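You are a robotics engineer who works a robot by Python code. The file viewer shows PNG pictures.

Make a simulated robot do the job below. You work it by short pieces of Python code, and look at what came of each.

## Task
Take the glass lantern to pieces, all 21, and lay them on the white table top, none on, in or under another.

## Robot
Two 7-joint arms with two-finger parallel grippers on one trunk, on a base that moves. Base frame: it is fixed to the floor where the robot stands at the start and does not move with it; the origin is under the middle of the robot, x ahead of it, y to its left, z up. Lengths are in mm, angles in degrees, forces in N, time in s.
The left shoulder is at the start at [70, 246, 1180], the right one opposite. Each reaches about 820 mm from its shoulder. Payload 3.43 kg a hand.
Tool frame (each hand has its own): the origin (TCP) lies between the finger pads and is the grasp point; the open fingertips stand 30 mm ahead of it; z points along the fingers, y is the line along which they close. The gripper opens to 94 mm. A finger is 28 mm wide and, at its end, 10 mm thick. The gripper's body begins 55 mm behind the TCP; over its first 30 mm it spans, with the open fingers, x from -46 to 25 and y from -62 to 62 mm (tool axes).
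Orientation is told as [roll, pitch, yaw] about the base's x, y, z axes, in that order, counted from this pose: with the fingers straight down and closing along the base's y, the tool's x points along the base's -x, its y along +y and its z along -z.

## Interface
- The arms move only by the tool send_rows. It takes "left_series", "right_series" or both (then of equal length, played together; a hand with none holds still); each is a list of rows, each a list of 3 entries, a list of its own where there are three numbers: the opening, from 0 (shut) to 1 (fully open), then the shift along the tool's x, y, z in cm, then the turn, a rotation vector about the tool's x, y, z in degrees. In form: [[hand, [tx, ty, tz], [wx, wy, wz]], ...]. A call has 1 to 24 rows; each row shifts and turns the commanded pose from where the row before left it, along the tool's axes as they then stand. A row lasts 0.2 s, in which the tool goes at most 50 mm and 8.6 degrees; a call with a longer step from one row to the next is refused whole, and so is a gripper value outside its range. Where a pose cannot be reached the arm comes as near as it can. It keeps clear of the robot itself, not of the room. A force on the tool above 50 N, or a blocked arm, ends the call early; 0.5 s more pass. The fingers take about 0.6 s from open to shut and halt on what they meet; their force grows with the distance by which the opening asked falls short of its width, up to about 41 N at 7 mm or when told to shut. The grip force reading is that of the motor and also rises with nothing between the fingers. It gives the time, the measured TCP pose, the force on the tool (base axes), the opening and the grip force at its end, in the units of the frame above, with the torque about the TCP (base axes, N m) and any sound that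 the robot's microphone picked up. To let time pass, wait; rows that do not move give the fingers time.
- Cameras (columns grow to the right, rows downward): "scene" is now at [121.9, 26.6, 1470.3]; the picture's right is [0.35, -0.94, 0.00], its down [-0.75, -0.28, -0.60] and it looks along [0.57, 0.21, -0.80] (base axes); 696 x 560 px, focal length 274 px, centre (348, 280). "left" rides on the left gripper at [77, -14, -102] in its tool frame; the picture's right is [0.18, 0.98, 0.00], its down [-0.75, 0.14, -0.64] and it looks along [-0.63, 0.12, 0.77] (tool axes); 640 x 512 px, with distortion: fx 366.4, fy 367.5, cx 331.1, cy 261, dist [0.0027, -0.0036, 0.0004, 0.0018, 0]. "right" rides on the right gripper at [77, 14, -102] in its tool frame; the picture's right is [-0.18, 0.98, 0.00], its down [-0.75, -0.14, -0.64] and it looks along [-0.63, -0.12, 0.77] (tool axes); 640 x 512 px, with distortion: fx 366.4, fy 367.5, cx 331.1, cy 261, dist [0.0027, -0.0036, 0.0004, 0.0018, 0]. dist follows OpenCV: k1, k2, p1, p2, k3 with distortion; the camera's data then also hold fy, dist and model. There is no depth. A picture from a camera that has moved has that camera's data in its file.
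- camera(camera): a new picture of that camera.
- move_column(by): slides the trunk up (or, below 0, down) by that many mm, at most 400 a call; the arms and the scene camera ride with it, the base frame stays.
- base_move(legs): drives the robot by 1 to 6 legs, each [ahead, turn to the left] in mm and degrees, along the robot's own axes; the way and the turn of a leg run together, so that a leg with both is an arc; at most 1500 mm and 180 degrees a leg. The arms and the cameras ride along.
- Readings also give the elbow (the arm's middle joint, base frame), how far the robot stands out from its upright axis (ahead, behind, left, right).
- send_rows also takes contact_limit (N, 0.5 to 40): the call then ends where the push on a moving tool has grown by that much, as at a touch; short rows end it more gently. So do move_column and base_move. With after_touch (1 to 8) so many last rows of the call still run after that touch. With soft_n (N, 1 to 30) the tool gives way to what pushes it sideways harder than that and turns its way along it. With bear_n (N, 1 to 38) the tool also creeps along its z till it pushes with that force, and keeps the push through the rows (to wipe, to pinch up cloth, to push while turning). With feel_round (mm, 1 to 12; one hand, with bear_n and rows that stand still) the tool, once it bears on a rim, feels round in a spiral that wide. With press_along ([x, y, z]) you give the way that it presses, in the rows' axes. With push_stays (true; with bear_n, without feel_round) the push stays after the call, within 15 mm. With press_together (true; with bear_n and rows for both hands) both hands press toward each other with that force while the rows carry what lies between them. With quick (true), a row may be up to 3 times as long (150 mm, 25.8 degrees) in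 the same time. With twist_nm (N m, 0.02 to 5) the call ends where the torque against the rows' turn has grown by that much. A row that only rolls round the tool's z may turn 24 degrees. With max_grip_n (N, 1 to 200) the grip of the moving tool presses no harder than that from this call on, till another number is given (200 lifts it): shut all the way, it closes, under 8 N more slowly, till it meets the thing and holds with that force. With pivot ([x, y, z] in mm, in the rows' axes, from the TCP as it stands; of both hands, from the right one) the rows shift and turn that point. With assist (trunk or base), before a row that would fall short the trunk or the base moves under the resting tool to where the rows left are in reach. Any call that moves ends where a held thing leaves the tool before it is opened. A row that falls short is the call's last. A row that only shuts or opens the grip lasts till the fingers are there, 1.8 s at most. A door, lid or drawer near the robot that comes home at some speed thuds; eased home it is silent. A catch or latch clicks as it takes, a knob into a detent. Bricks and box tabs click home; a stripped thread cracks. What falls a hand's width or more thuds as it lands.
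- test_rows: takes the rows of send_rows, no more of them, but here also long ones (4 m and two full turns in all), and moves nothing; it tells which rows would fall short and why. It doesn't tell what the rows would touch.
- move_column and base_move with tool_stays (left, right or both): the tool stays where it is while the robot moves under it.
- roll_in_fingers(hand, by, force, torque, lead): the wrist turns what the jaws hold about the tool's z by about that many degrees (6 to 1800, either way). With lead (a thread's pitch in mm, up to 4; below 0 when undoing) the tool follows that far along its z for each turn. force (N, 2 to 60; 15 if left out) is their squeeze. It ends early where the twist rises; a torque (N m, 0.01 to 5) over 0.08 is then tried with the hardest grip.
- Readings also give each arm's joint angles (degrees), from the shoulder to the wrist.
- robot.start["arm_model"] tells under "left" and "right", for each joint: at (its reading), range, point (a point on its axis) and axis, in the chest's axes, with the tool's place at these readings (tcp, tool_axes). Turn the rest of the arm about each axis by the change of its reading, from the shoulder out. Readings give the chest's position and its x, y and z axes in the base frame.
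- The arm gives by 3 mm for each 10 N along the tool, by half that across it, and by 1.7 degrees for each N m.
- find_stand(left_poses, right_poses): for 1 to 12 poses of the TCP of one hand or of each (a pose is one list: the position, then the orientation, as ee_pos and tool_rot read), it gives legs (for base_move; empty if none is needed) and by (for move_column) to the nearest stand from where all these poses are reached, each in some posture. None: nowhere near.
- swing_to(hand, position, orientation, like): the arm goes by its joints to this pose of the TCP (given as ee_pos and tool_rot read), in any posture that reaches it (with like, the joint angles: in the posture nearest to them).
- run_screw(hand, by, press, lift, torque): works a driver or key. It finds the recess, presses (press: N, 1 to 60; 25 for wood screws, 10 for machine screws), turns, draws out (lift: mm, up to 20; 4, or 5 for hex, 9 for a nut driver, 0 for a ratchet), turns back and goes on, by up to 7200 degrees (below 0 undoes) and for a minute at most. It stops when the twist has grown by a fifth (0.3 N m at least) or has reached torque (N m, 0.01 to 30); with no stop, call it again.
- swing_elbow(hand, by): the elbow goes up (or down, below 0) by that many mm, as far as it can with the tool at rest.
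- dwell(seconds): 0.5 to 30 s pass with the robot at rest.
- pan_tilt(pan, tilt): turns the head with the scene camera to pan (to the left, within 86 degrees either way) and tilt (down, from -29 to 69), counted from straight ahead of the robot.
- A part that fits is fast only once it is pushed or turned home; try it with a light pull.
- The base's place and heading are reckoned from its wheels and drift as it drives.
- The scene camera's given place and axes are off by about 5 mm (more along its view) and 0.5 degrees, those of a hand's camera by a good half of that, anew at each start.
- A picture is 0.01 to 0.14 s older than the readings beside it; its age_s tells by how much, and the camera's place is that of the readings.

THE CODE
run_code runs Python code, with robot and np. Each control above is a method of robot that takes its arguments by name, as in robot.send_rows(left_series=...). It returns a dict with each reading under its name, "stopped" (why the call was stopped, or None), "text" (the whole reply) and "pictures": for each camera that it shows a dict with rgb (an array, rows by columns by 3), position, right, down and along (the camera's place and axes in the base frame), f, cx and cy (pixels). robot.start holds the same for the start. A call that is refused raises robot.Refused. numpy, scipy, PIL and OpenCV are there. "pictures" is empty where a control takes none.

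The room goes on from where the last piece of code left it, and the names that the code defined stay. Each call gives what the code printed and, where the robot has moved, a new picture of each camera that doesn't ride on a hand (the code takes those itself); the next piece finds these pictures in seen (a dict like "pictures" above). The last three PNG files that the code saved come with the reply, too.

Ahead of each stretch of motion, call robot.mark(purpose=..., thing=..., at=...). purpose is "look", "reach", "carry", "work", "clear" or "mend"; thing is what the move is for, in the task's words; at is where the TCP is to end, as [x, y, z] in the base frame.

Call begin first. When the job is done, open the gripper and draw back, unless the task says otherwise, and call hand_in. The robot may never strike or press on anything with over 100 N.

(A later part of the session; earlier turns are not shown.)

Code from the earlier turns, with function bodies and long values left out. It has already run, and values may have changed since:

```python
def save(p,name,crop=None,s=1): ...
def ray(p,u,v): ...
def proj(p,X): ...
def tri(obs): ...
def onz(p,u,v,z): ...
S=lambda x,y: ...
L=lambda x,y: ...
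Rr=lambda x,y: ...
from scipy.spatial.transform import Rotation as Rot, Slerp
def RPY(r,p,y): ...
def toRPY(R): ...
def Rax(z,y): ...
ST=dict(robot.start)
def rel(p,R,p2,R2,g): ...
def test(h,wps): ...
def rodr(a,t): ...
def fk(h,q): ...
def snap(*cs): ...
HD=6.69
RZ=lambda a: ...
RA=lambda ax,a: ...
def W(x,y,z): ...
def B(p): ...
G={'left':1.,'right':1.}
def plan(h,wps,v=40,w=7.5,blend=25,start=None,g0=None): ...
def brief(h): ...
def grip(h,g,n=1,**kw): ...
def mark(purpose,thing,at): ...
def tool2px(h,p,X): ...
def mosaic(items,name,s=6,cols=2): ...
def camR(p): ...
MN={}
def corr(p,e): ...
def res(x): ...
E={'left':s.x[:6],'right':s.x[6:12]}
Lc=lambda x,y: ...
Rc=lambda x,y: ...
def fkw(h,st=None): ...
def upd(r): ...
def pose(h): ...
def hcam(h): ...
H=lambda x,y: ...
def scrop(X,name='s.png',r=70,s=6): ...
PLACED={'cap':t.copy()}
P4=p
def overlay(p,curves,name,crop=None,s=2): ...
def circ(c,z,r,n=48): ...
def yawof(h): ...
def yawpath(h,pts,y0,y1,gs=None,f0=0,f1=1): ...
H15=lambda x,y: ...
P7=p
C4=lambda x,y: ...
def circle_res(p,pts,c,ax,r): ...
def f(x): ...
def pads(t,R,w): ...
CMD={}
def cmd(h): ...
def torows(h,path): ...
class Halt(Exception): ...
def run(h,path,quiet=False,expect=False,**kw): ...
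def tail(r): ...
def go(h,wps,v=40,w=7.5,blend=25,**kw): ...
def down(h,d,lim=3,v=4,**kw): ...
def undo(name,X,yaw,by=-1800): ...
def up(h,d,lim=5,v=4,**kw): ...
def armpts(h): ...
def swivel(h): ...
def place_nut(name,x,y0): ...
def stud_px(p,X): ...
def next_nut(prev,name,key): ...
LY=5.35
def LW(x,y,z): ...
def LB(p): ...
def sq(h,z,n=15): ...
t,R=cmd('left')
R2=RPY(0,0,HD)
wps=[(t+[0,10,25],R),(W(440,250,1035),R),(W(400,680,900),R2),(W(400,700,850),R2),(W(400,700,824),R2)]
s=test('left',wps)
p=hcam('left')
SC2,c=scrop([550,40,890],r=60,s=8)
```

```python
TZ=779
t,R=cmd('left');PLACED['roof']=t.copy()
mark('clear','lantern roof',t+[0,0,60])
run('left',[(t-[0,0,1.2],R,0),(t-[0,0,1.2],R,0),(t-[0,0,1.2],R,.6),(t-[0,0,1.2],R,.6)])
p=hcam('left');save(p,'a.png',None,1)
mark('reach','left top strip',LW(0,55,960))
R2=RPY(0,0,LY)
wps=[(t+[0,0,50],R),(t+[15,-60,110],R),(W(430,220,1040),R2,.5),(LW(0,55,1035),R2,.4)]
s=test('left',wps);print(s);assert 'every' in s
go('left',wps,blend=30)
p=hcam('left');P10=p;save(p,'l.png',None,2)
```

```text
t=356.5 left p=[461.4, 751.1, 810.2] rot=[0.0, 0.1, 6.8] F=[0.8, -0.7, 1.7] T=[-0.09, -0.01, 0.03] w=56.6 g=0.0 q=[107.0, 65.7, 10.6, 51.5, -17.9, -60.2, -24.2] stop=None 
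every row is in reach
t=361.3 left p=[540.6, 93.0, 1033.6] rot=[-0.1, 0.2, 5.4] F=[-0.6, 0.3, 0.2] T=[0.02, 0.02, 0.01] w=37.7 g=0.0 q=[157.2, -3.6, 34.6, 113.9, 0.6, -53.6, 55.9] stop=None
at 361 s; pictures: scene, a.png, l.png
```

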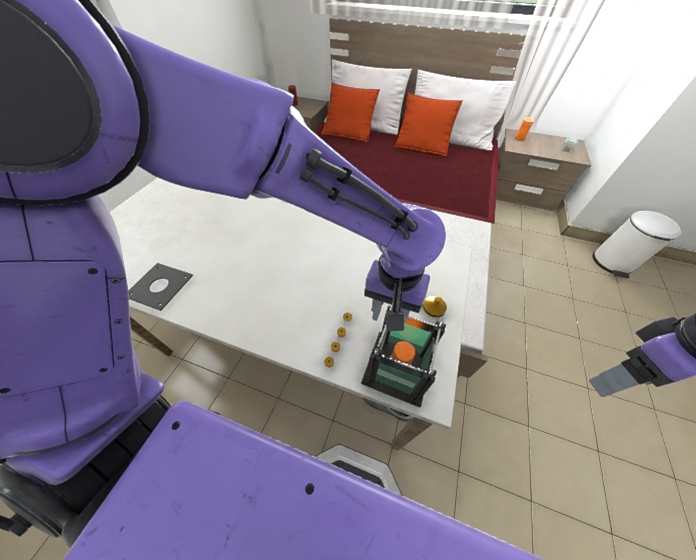

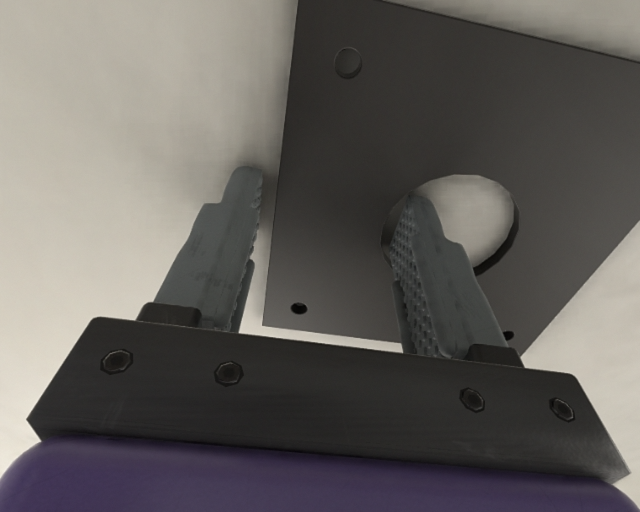

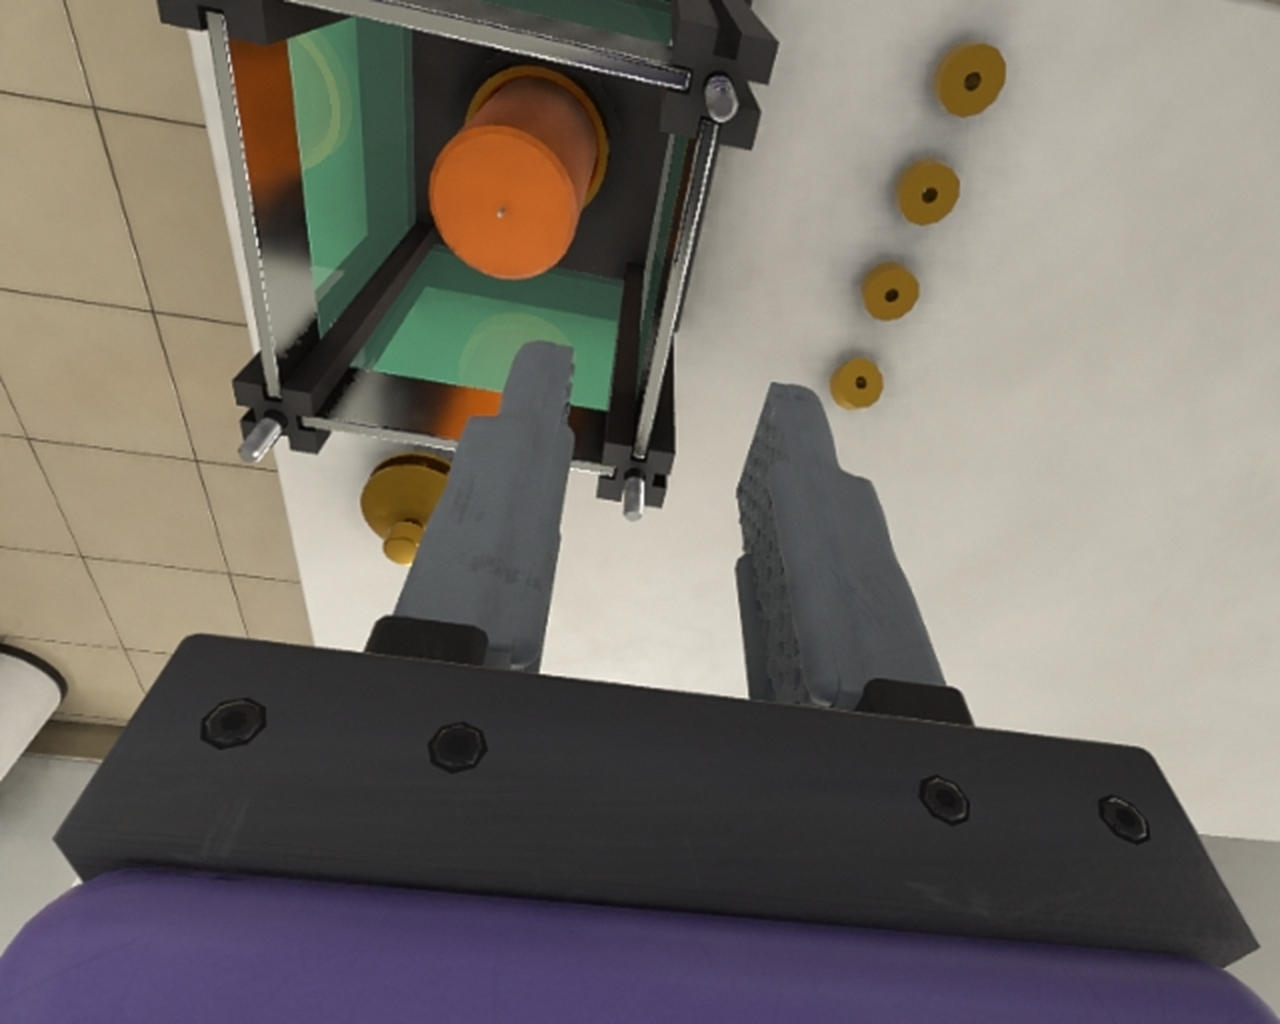

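```python
def onplane(p,uv,P0_,n):
    O,d=ray(p,*uv);return O+d*((P0_-O)@n)/(d@n)
ex,ey=RZ(LY)[:,0],RZ(LY)[:,1]
for n,a in dict(rightstrip_near=(214,13),rightstrip_far=(272,396),farstrip_r=(303,421),farstrip_l=(614,472),left_far=(640,458),left_near=(708,124),near_l=(690,80),
  NLpost=(778,44),NLpost2=(751,149),NLpost3=(661,131),FRpost=(233,381),FRpost2=(319,454),FLpost=(662,507),FLpost2=(674,452)).items(): print(n,LB(onz(P10,*H(*a),946)))
for a in [(289,42),(318,330),(412,40),(415,220)]: print('right inner',LB(onplane(P10,H(*a),LW(0,-53.5,0),ey)))
for a in [(365,370),(605,410),(432,245),(625,280)]: print('far inner',LB(onplane(P10,H(*a),LW(53.5,0,0),ex)))
print('wick',LB(tri([(P10,*H(503,208)),(P4,*H(895,56)),(P7,*C4(143,153))])[0]))
for z in(795,805,815): print(z,LB(onz(P10,*H(608,150),z)),LB(onz(P10,*H(533,66),z)))
print([LB(onz(P10,*H(*a),875)) for a in [(430,195),(578,210),(505,125),(510,279)]])
save(P10,'a.png',(70,0,400,270),4)
save(P10,'b.png',(200,10,340,150),7)
```

```text
rightstrip_near [-47.8 -52.3 946. ]
rightstrip_far [ 45.4 -53.4 946. ]
farstrip_r [ 52.5 -45.5 946. ]
farstrip_l [ 53.4  48.  946. ]
left_far [ 46.6  55.1 946. ]
left_near [-46.9  54.6 946. ]
near_l [-54.6  48.7 946. ]
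NLpost [-64.6  65.8 946. ]
NLpost2 [-43.7  65.7 946. ]
NLpost3 [-43.5  44.3 946. ]
FRpost [ 42.5 -63.6 946. ]
FRpost2 [ 63.9 -42.  946. ]
FLpost [ 64.2  65.4 946. ]
FLpost2 [ 42.4  64.9 946. ]
right inner [-37.7 -53.5 906. ]
right inner [ 42.7 -53.5 908.1]
right inner [-24.5 -53.5 786.1]
right inner [ 45.7 -53.5 787. ]
far inner [ 53.5 -38.6 910.2]
far inner [ 53.5  43.  910.2]
far inner [ 53.5 -44.6 792.7]
far inner [ 53.5  45.1 791.2]
wick [ 3.000e-01 -5.000e-01  8.856e+02]
795 [ -1.7  29.2 795. ] [-26.1  -4.3 795. ]
805 [ -4.   29.4 805. ] [-27.7  -3.  805. ]
815 [ -6.4  29.7 815. ] [-29.3  -1.8 815. ]
[array([  4.2, -25.2, 875. ]), array([-3.00e-01,  2.39e+01,  8.75e+02]), array([-21.6,  -1.7, 875. ]), array([ 27.9,   2.8, 875. ])]
at 361 s; pictures: a.png, b.png
```

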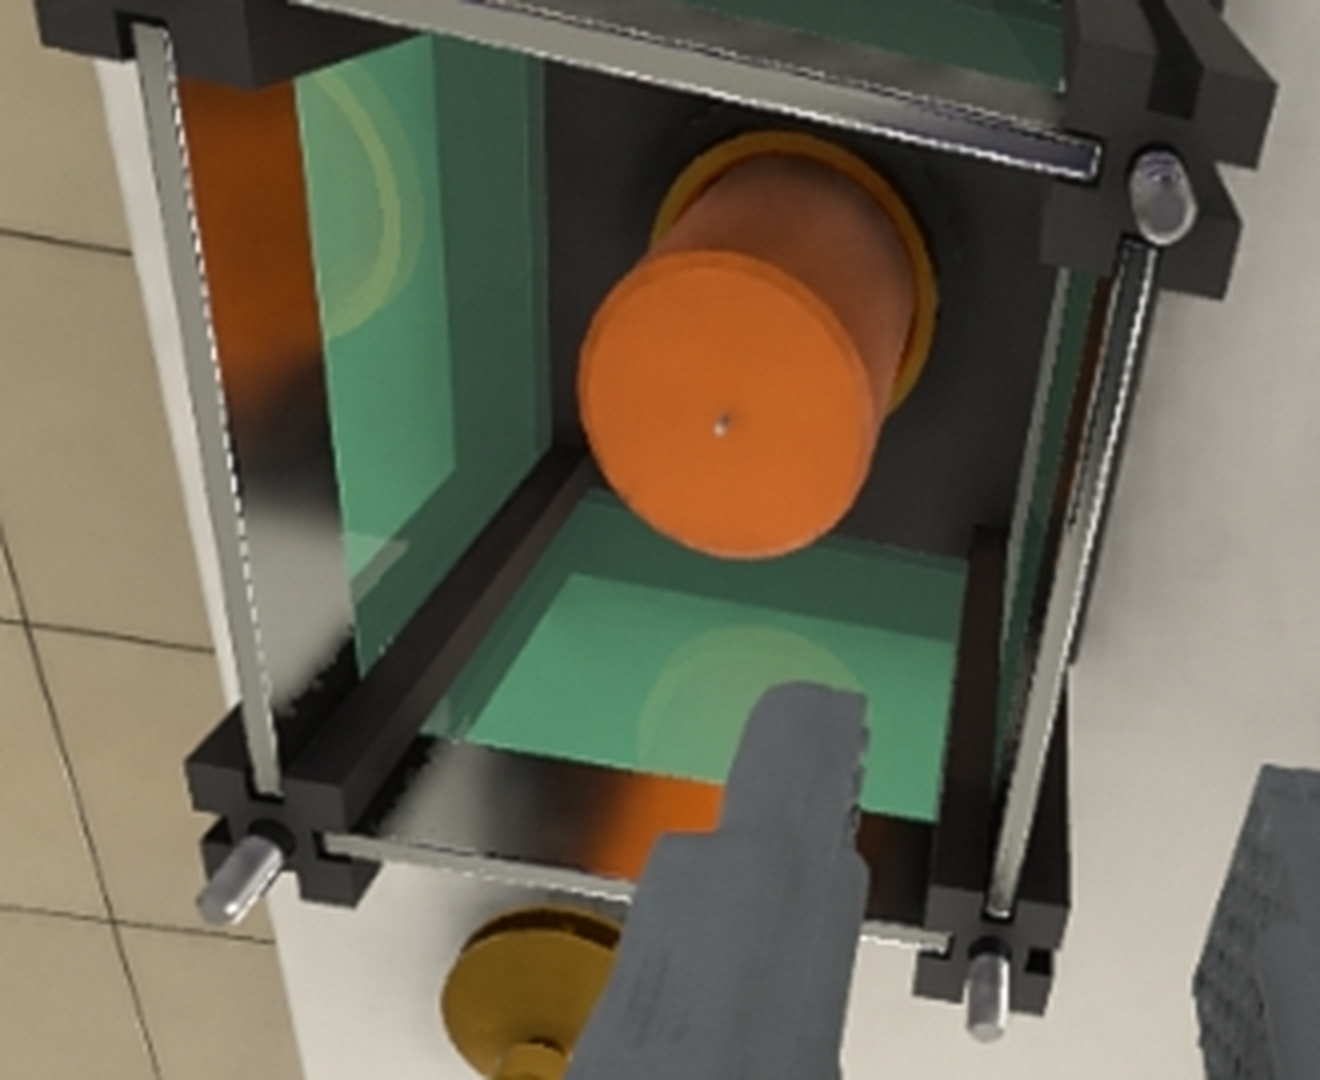

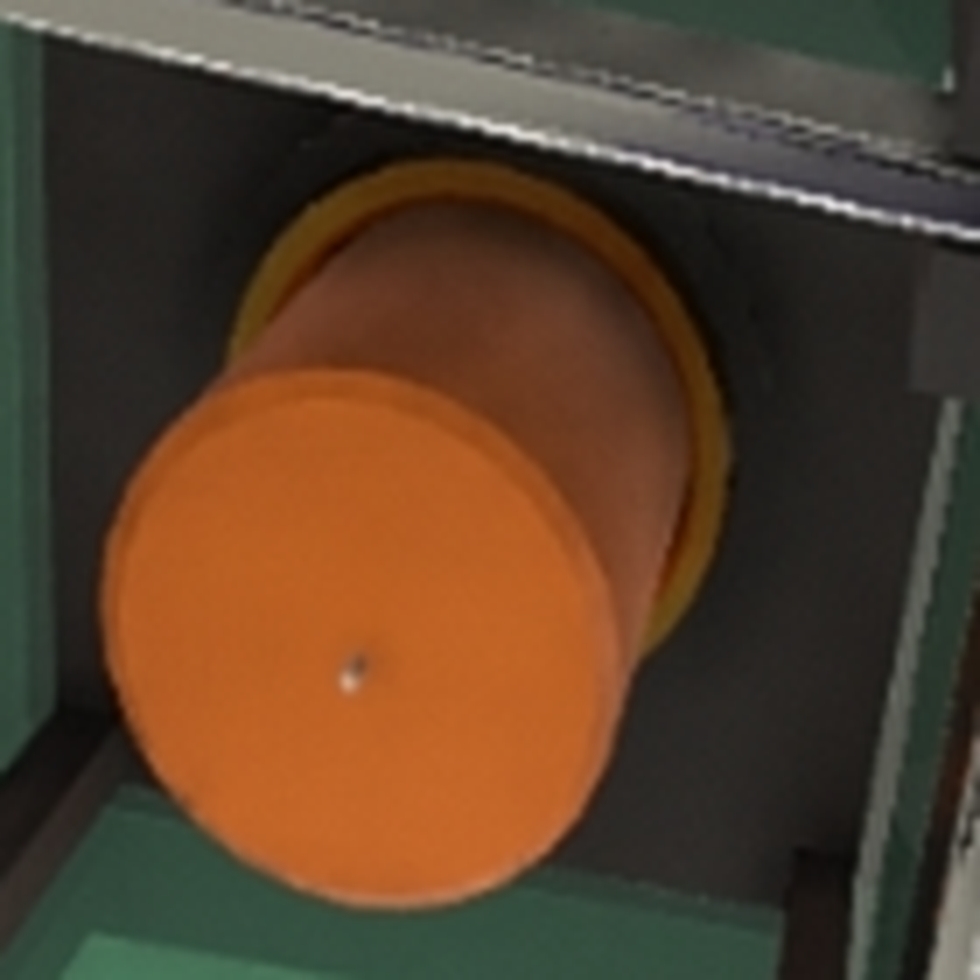

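```python
UP=np.array([0,0,1.])
def layframe(sg,th,yaw=None):
    d=RZ(HD)@np.array([0,sg,0.]);R=RA(np.cross(-UP,d),90-th)@RPY(0,0,HD if yaw is None else yaw)
    a=np.radians(th);return R,d,d*np.sin(a)+UP*np.cos(a)
def laypose(x,y,sg,Lf,th,h=0):
    R,d,n=layframe(sg,th);return W(x,y,TZ+h)+1.5*n-R[:,2]*(30+Lf),R
Rv=RPY(0,0,LY)
for (x,y,sg,Lf,th) in [(492,215,-1,26,38),(492,290,-1,26,38),(370,215,-1,26,38),(370,290,-1,26,38),(492,650,1,102,24),(370,650,1,102,24),(492,500,1,102,24),(370,500,1,102,24)]:
    t,R=laypose(x,y,sg,Lf,th)
    print(x,y,test('left',[(LW(0,55,1100),Rv),(LW(0,140,1100),Rv),(t+[0,0,90],R),(t,R)])[:170])
mark('reach','left top strip',LW(0,54.8,964))
go('left',[(LW(0,54.8,990),Rv,.2)],v=25,quiet=True)
go('left',[(LW(0,54.8,964),Rv)],v=8,contact_limit=4);print(LB(pose('left')[0]))
p=hcam('left');P11=p;save(p,'l.png',None,2)
```

```text
492 215 every row is in reach
492 290 every row is in reach
370 215 every row is in reach
370 290 every row is in reach
492 650 every row is in reach
370 650 every row is in reach
492 500 every row is in reach
370 500 every row is in reach
t=364.0 left p=[543.8, 93.9, 963.1] rot=[0.2, 0.3, 5.4] F=[-0.4, -0.5, -0.2] T=[0.02, -0.03, -0.01] w=18.7 g=0.1 q=[148.6, -9.5, 31.1, 113.7, -3.9, -41.6, 52.9] stop=None 
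[6.000e-01 5.410e+01 9.632e+02]
at 364 s; pictures: scene, l.png
```

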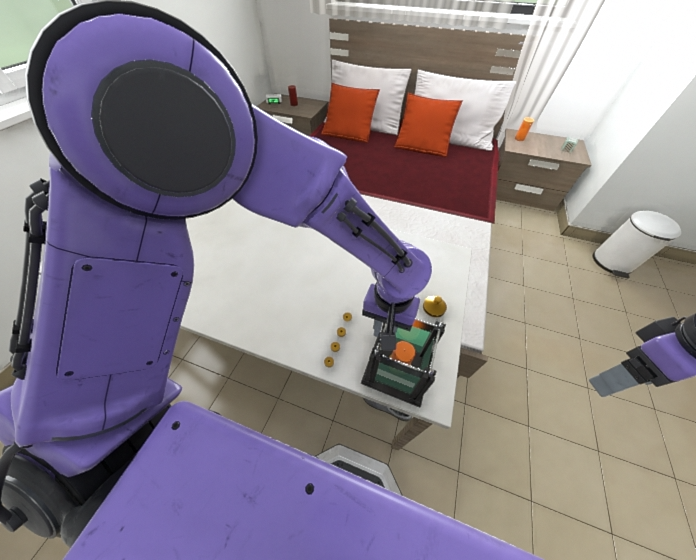

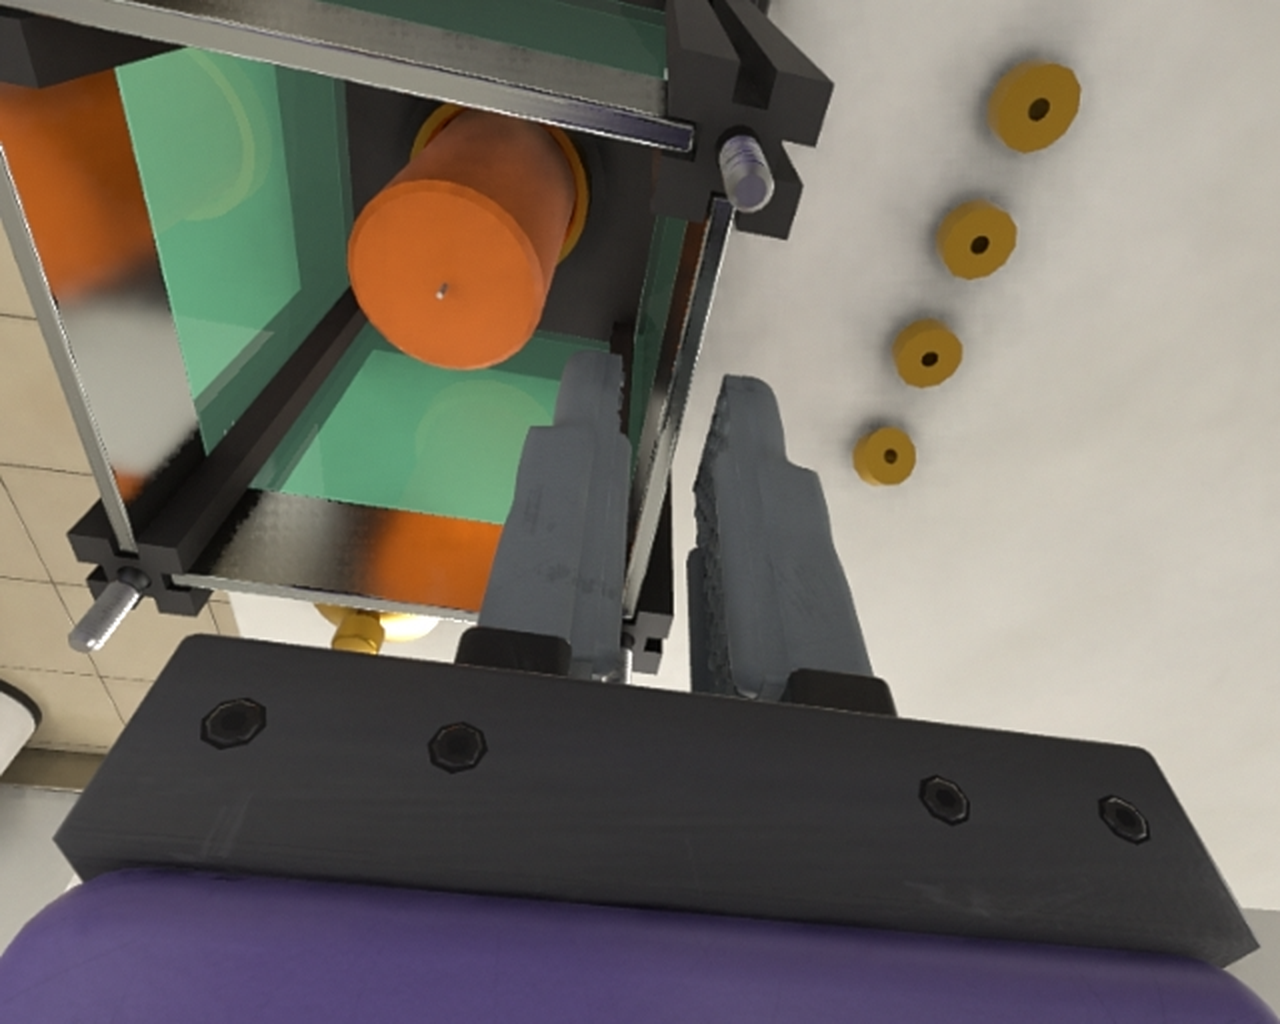

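```python
for n,a,b in [('NLpost',(778,44),(833,84)),('NLpost2',(751,149),(786,240)),('FRpost',(233,381),(68,538)),('FRpost2',(319,454),(197,617)),('strip near end',(708,124),(722,202)),('farstrip r',(303,421),(174,579)),('wick',(503,208),(445,286))]:
    X,e=tri([(P10,*H(*a)),(P11,*H(*b))]);print(n,LB(X).tolist(),e)
m=corr(MN['left'],E['left']);print(onz(m,*H(722,202),17.5),onz(m,*H(628,610),17.5))
for a in [(118,68),(205,455)]: print('right inner',LB(onplane(P11,H(*a),LW(0,-52.5,0),ey)).tolist())
for a in [(252,489),(503,524)]: print('far inner',LB(onplane(P11,H(*a),LW(52.5,0,0),ex)).tolist())
grip('left',0,n=3,max_grip_n=25);print(ST.get('left_mean force'))
```

```text
NLpost [-64.4, 66.5, 941.9] [0.1, 0.1]
NLpost2 [-43.7, 65.6, 946.0] [0.1, 0.1]
FRpost [43.0, -63.8, 945.4] [0.3, 0.3]
FRpost2 [65.6, -43.1, 943.7] [0.1, 0.1]
strip near end [-46.2, 54.9, 942.3] [0.1, 0.1]
farstrip r [55.7, -47.3, 941.7] [0.2, 0.2]
wick [-1.0, 1.2, 889.4] [0.0, 0.0]
[47.7  0.3 17.5] [-42.2   0.5  17.5]
right inner [-39.1, -52.5, 908.4]
right inner [44.4, -52.5, 910.3]
far inner [52.5, -42.3, 911.2]
far inner [52.5, 21.4, 910.9]
t=365.5 left p=[543.4, 94.1, 963.2] rot=[-0.2, 0.0, 5.6] F=[-0.4, 0.3, 0.7] T=[0.03, 0.05, 0.0] w=2.8 g=25.3 q=[148.8, -9.4, 31.1, 114.1, -4.1, -40.9, 52.7] stop=None
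[0.06, -0.04, 0.34]
at 366 s; pictures: scene
```

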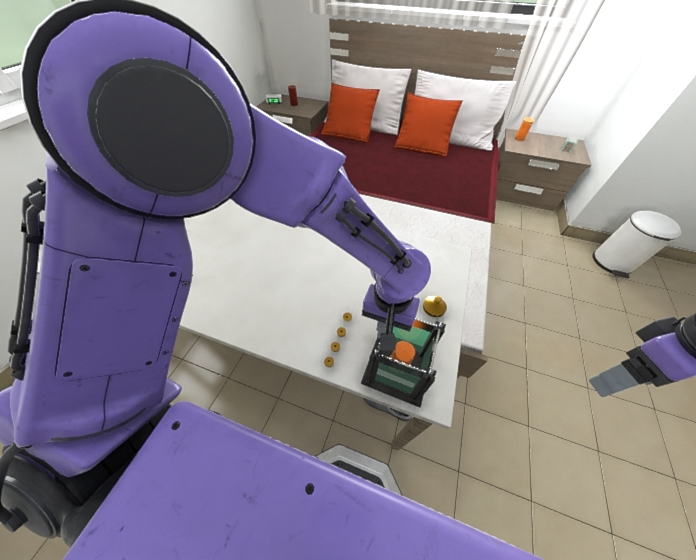

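```python
ZG=pose('left')[0][2]
tl,Rl=laypose(492,215,-1,24,38)
mark('carry','left top strip',tl)
up('left',46,5,v=5);print(LB(pose('left')[0]).tolist())
p=hcam('left');P12=p;save(p,'l.png',None,2)
```

```text
t=368.1 left p=[542.5, 95.9, 1008.8] rot=[-0.2, 0.0, 5.5] F=[0.3, 0.2, 0.2] T=[-0.02, 0.03, 0.0] w=2.8 g=25.0 q=[154.3, -5.0, 33.3, 114.5, -2.1, -48.8, 55.0] stop=None 
[-0.2, 55.8, 1009.3]
at 368 s; pictures: scene, l.png
```

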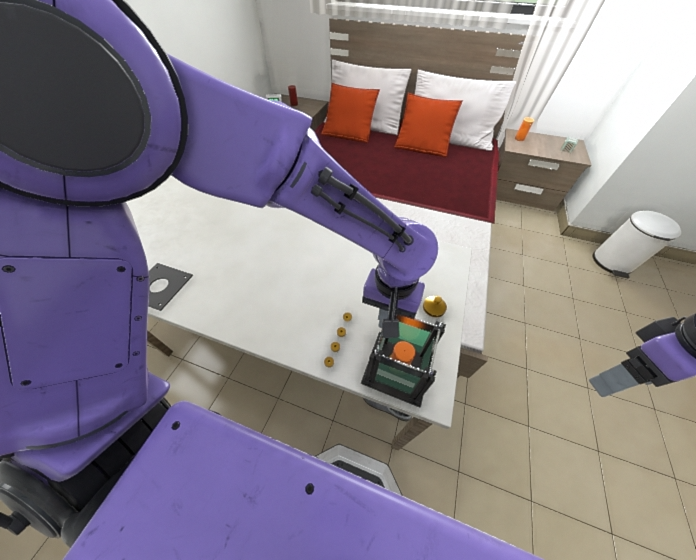

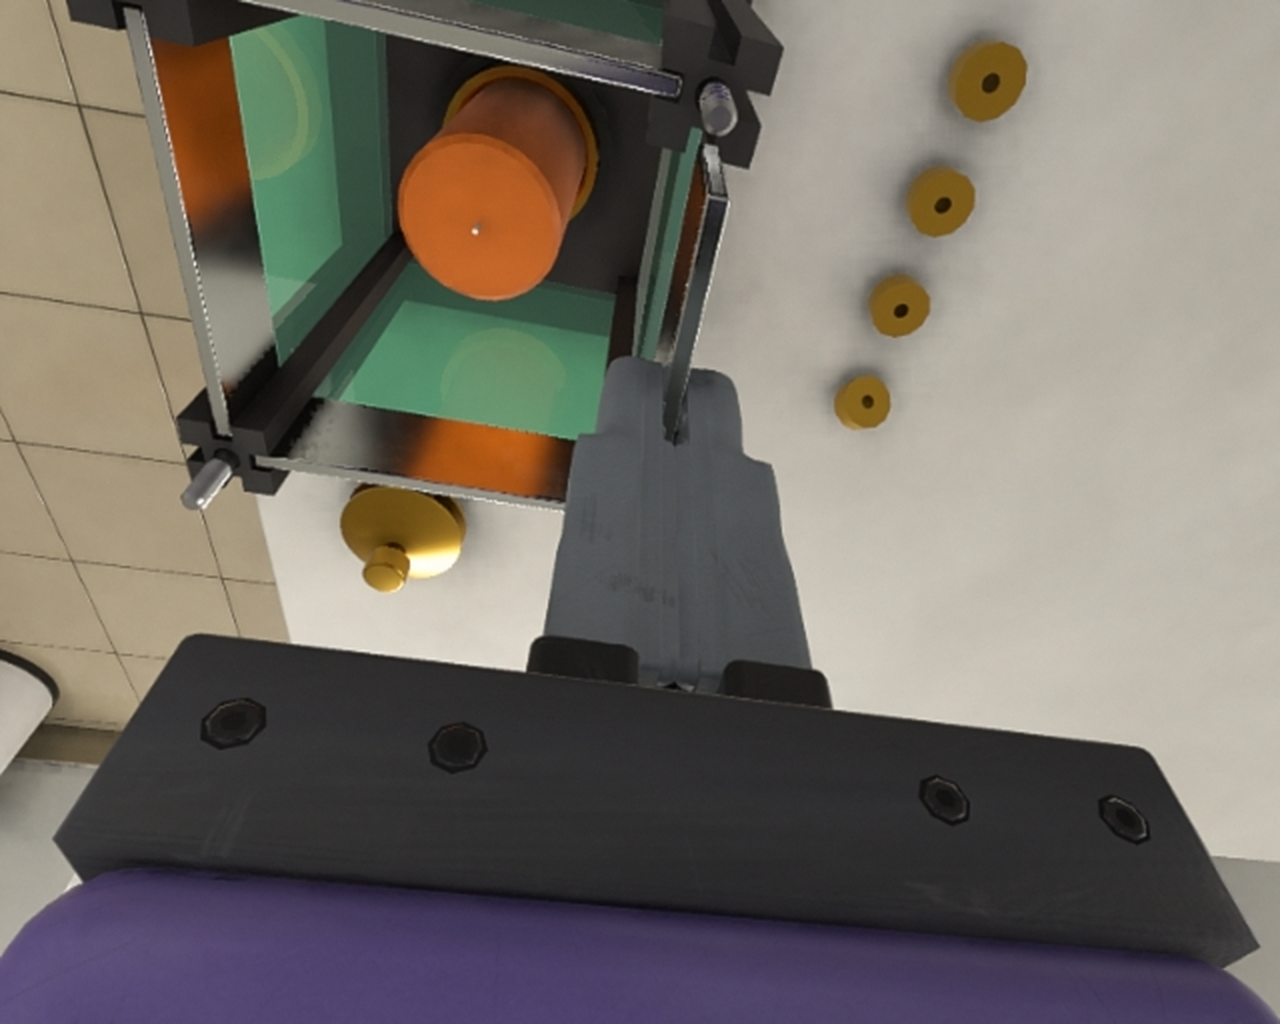

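```python
X=onz(m,*H(717,197),20);print(X,onplane(m,H(708,146),X,np.array([1.,0,0])))
t,R=cmd('left')
wps=[(t+[0,0,20],R),(t+[0,70,35],R),(tl+[0,0,70],Rl),(tl+[0,0,14],Rl,None,25)]
s=test('left',wps);print(s);assert 'every' in s
go('left',wps,blend=30);print(swivel('left'),pose('left')[0]-tl)
p=hcam('left');save(p,'l.png',None,1.5)
scrop(tl+[0,60,30],r=80,s=6)
```

```text
[47.5 -0.3 20. ] [47.5        -0.17295205 51.80252871]
every row is in reach
t=371.0 left p=[607.1, 318.5, 825.2] rot=[-52.2, 0.0, 6.5] F=[-0.4, 0.9, -0.1] T=[0.02, 0.05, 0.03] w=2.8 g=25.3 q=[95.9, 53.8, 39.1, 82.8, 10.8, -58.2, -15.6] stop=None 
(38.7, array([ 350.,  505., 1176.])) [ 1.0227588  -2.02118664 13.70230968]
at 371 s; pictures: scene, l.png, s.png
```

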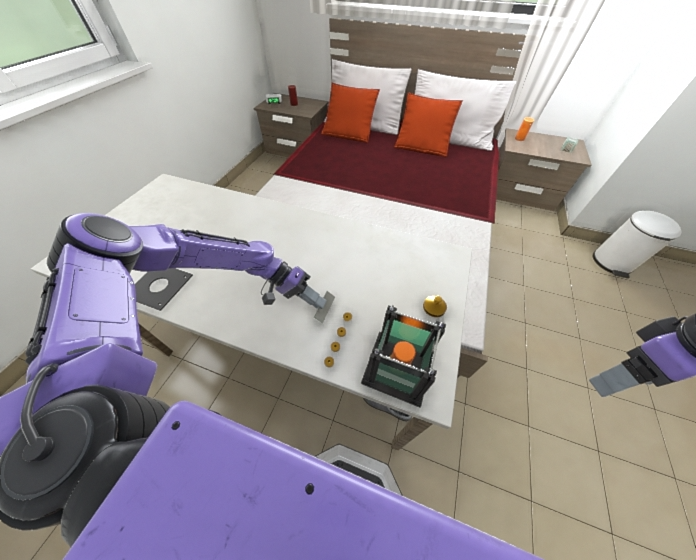

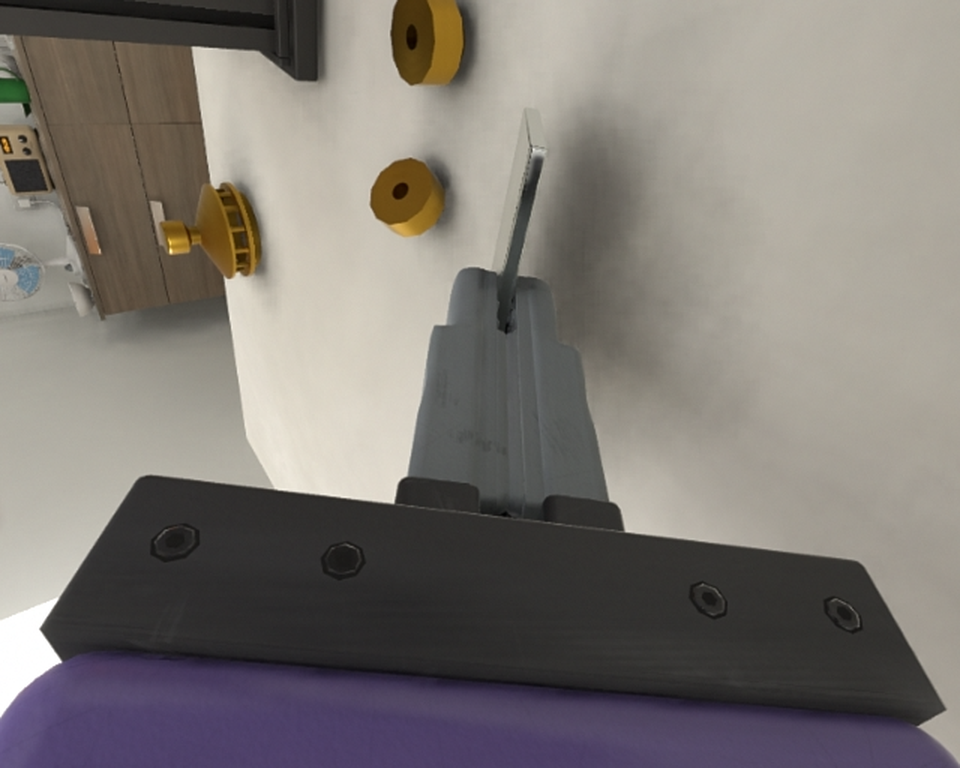

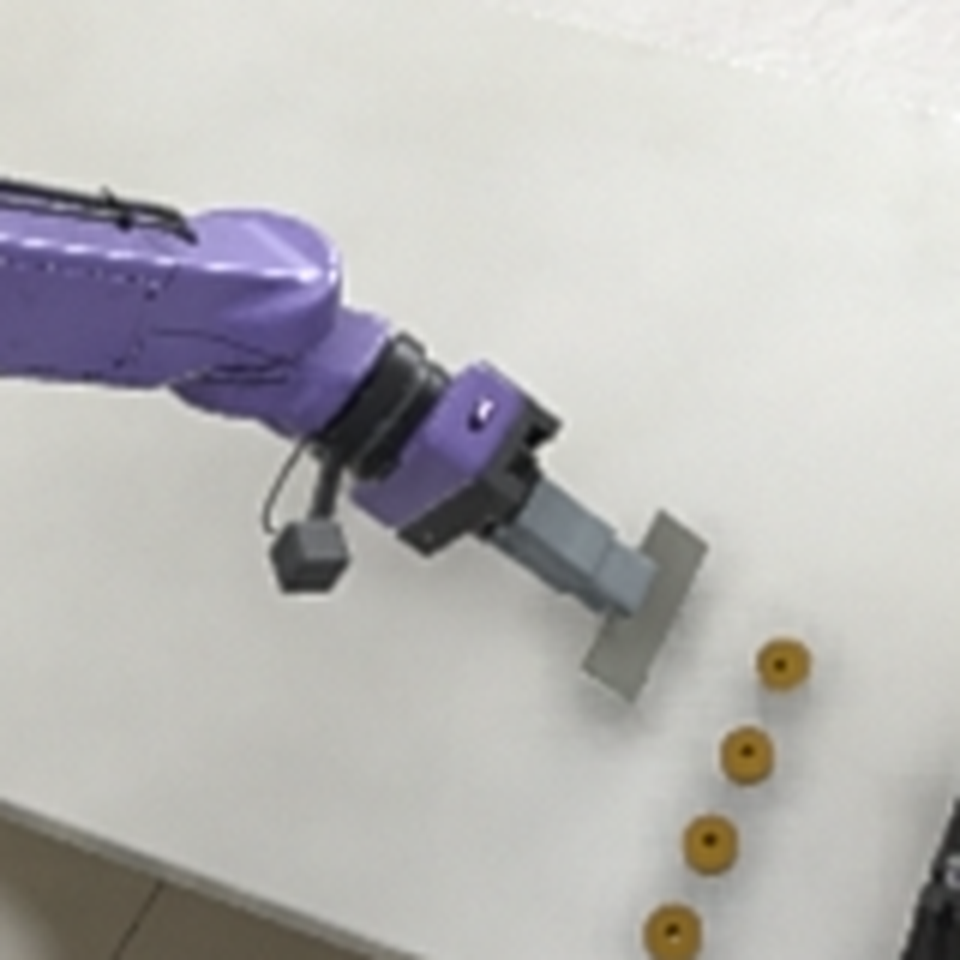

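```python
def slideout(h,sg,th0,w,steps,yaw=None,hz=None):
    """pivot about the lower finger's outer tip; steps = (angle, back, up)"""
    t,R=cmd(h);R_,d,n=layframe(sg,th0,yaw);C=t+30*R_[:,2]-n*(w/2+10)
    print('finger corner height',round(C[2]-TZ,1))
    out=[]
    for th,s,u in steps:
        R_,d,n=layframe(sg,th,yaw);out.append((C-d*s+UP*u-30*R_[:,2]+n*(w/2+10),R_,G[h]))
    return out
down('left',22,2,v=3);print(pose('left')[0]-tl)
mark('clear','left top strip',tl+RZ(HD)@[0,15,30])
grip('left',.15)
p=hcam('left');save(p,'a.png',(200,20,480,300),3)
run('left',slideout('left',-1,38,14,[(42,2,0),(48,5,0),(54,9,0),(60,14,.5),(66,20,4),(72,24,16)]))
p=hcam('left');save(p,'l.png',None,1.5)
scrop(tl+[0,60,30],r=80,s=6)
```

```text
t=372.9 left p=[606.9, 321.8, 812.7] rot=[-52.2, 0.0, 6.6] F=[0.0, 0.0, 1.1] T=[0.0, 0.0, 0.03] w=3.0 g=25.1 q=[93.1, 52.7, 39.9, 80.5, 12.1, -58.5, -17.3] stop=stopped in row 7 (left hand): the force on the tool changed by as much as was asked; the commanded pose now lies on the row's line, as far along as the tool got 
[0.73456265 0.13008409 0.09230571]
t=373.5 left p=[606.9, 321.9, 812.4] rot=[-52.2, 0.0, 6.6] F=[0.5, 0.0, 0.1] T=[-0.02, 0.01, -0.03] w=14.2 g=0.1 q=[93.1, 52.6, 39.9, 80.4, 12.1, -58.5, -17.3] stop=None
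finger corner height 2.5
t=375.3 left p=[607.5, 325.8, 831.5] rot=[-17.8, -0.3, 6.6] F=[-0.2, -0.2, -0.5] T=[0.02, -0.01, 0.02] w=14.2 g=0.0 q=[120.3, 30.5, 12.6, 97.2, -10.4, -33.7, 6.4] stop=None
at 375 s; pictures: scene, a.png, l.png, s.png
```

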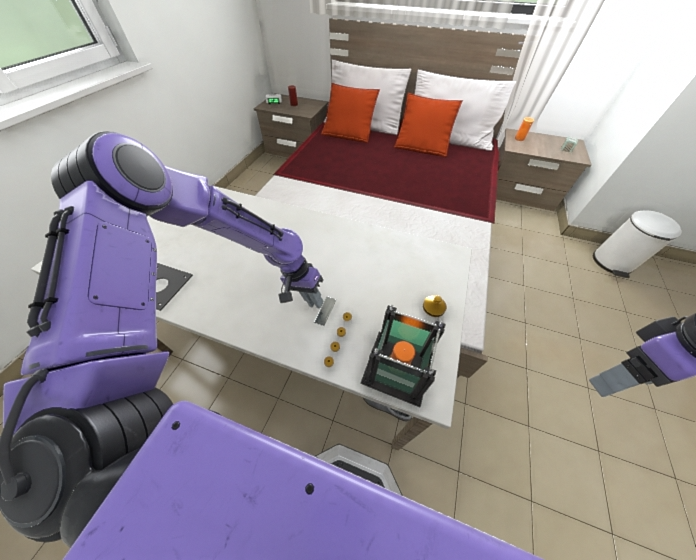

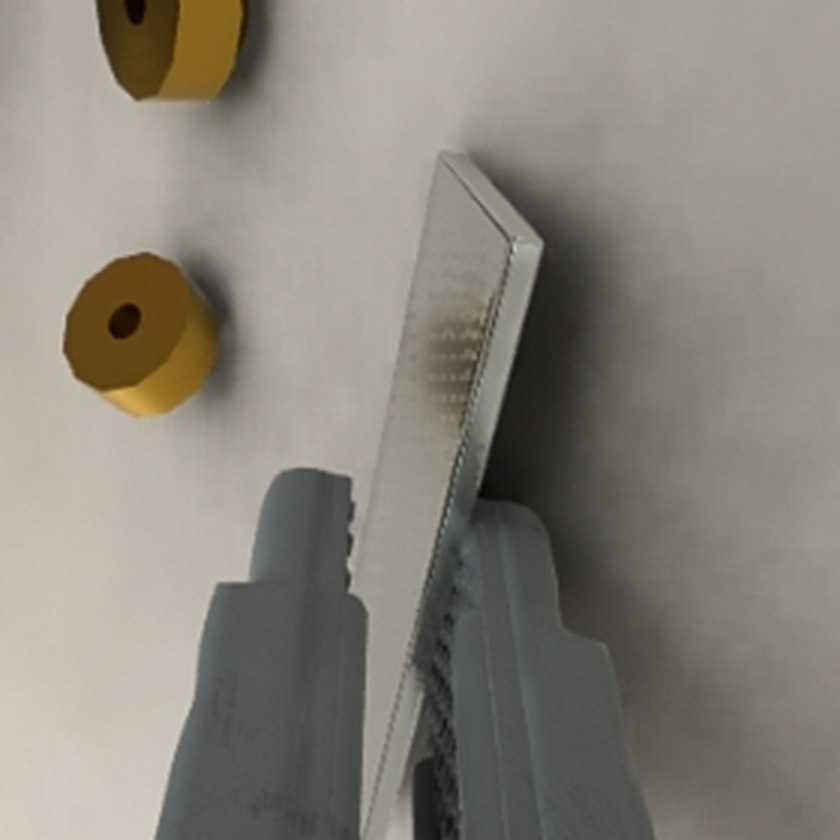

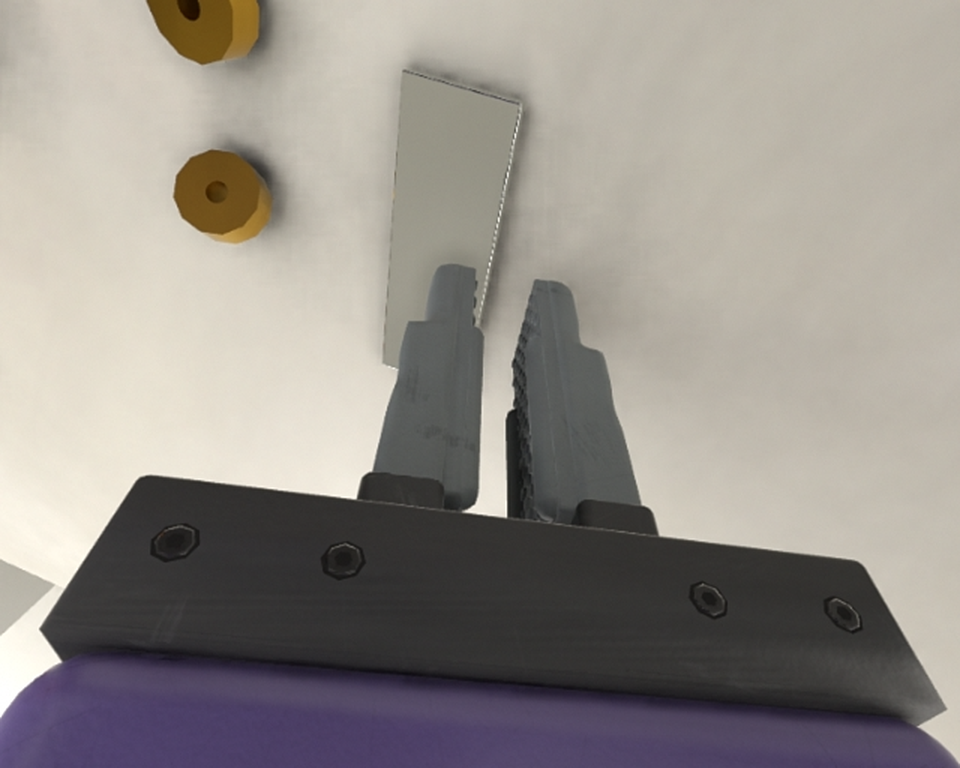

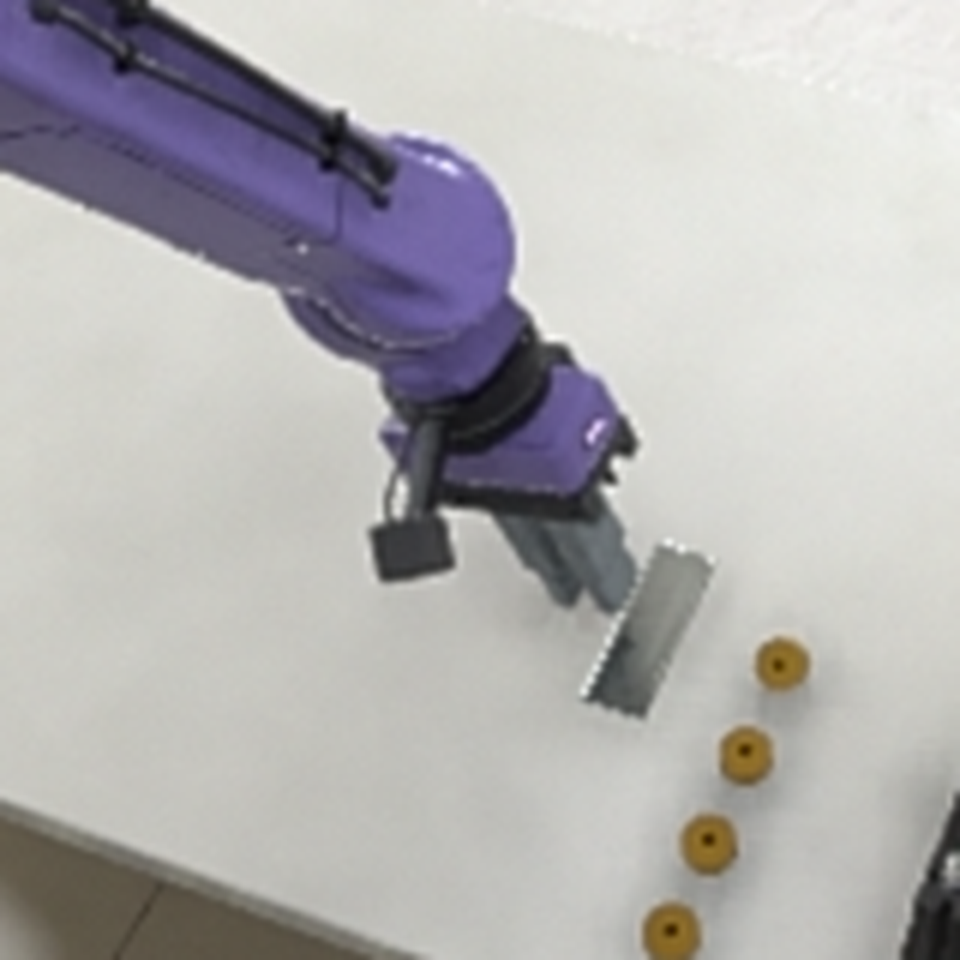

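```python
print([B(onz(p,*H15(*a),782)).tolist() for a in [(404,70),(521,103),(383,364)]])
SIDE={'left':((0,54.8),LY),'right':((0,-54.4),LY),'near':((-54.6,0),LY-90),'far':((54.8,0),LY-90)}
def chk(h,wps):
    s=test(h,wps)
    if 'every' not in s: raise Halt(s)
def sync(h):
    t,_=pose(h);c,Rc_=cmd(h);CMD[h]=(.5*t+.5*c,Rc_)
def fetch(name,side,zg,lift,to):
    (x,y),yaw=SIDE[side];Rg=RPY(0,0,yaw);t,R=cmd('left');b=B(t)
    mark('reach',name,LW(x,y,zg))
    mid=Rot.from_matrix([R,Rg]).mean([.4,.6]).as_matrix()
    wps=[(t+[0,0,30],R),(W(.5*(b[0]+410),200,1020),mid,.2),(LW(x,y,1035),Rg,.2),(LW(x,y,zg+24),Rg,.2,25)]
    chk('left',wps);go('left',wps,w=8.3,blend=30,quiet=True);sync('left')
    go('left',[(LW(x,y,zg),Rg)],v=8,contact_limit=4,quiet=True)
    p=hcam('left');save(p,'a.png',None,1.5)
    grip('left',0,n=3,max_grip_n=25);F=np.array(ST['left_mean force']);t=pose('left')[0];print(F,LB(t).tolist())
    if not 1.5<ST['left_width']<4.5: raise Halt('width')
    mark('carry',name,to)
    c,Rc_=cmd('left');e=np.array([F[0],F[1],0])*.25 if np.linalg.norm(F[:2])>.9 else np.zeros(3)
    n=int(np.ceil(lift/5))
    run('left',[(c+e+[0,0,lift*(i+1)/n],Rc_,0) for i in range(n)],contact_limit=5)
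    return t[2]
def lay_strip(name,x,y,zg):
    tl,Rl=laypose(x,y,-1,24+zg-963.2,38);t,R=cmd('left')
    mid=Rot.from_matrix([R,RPY(0,0,HD)]).mean([.45,.55]).as_matrix()
    wps=[(t+[0,0,32],R),(W(.5*(B(t)[0]+x),150,1045),mid),(tl+[0,0,70],Rl),(tl+[0,0,10],Rl,None,25)]
    chk('left',wps);go('left',wps,w=8.3,blend=30,quiet=True)
    down('left',19,2,v=3);print((pose('left')[0]-tl).round(1))
    mark('clear',name,tl+RZ(HD)@[0,5,20])
    grip('left',.15)
    run('left',slideout('left',-1,38,14,[(42,2,0),(48,5,0),(54,9,0),(60,14,.5),(66,20,4),(72,24,16)]))
    p=hcam('left');save(p,'l.png',None,1.5);return p
zg=fetch('right top strip','right',963.5,40,laypose(372,215,-1,24,38)[0])
p=lay_strip('right top strip',372,215,zg)
```

```text
[[445.5, 210.0, 782.0], [445.4, 241.9, 782.0], [541.4, 210.0, 782.0]]
t=381.9 left p=[552.2, -13.1, 961.6] rot=[0.0, -0.2, 5.4] F=[0.4, -0.3, -0.2] T=[-0.04, -0.02, -0.03] w=3.0 g=25.7 q=[137.8, -14.2, 44.4, 98.2, -14.8, -52.6, 76.2] stop=None
[ 0.16 -0.22  0.08] [-0.5, -53.4, 962.8]
t=384.0 left p=[553.0, -12.9, 1002.6] rot=[0.0, -0.1, 5.4] F=[0.0, -0.7, -0.1] T=[0.02, 0.03, 0.0] w=3.0 g=25.6 q=[141.9, -11.5, 46.8, 98.1, -11.0, -58.5, 76.6] stop=None 
t=389.2 left p=[488.4, 307.3, 813.3] rot=[-52.0, 0.2, 6.6] F=[0.4, -0.4, 1.2] T=[-0.02, -0.07, -0.02] w=3.0 g=25.1 q=[106.0, 71.3, 26.2, 106.5, -4.7, -45.6, -20.0] stop=stopped in row 5 (left hand): the force on the tool changed by as much as was asked; the commanded pose now lies on the row's line, as far along as the tool got 
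[ 0.7  1.  -0.4]
t=389.9 left p=[487.4, 307.1, 812.0] rot=[-52.0, 0.2, 6.6] F=[0.2, -0.3, -0.2] T=[0.01, 0.01, -0.02] w=14.2 g=0.0 q=[106.1, 71.4, 26.1, 106.7, -4.8, -45.4, -20.0] stop=None
finger corner height 1.7
t=391.7 left p=[489.5, 311.6, 831.3] rot=[-18.1, -0.2, 6.9] F=[0.1, -0.6, -0.4] T=[-0.01, 0.02, 0.0] w=14.1 g=0.2 q=[132.5, 34.9, 0.6, 122.8, -25.4, -16.1, 8.2] stop=None
at 392 s; pictures: scene, a.png, l.png
```

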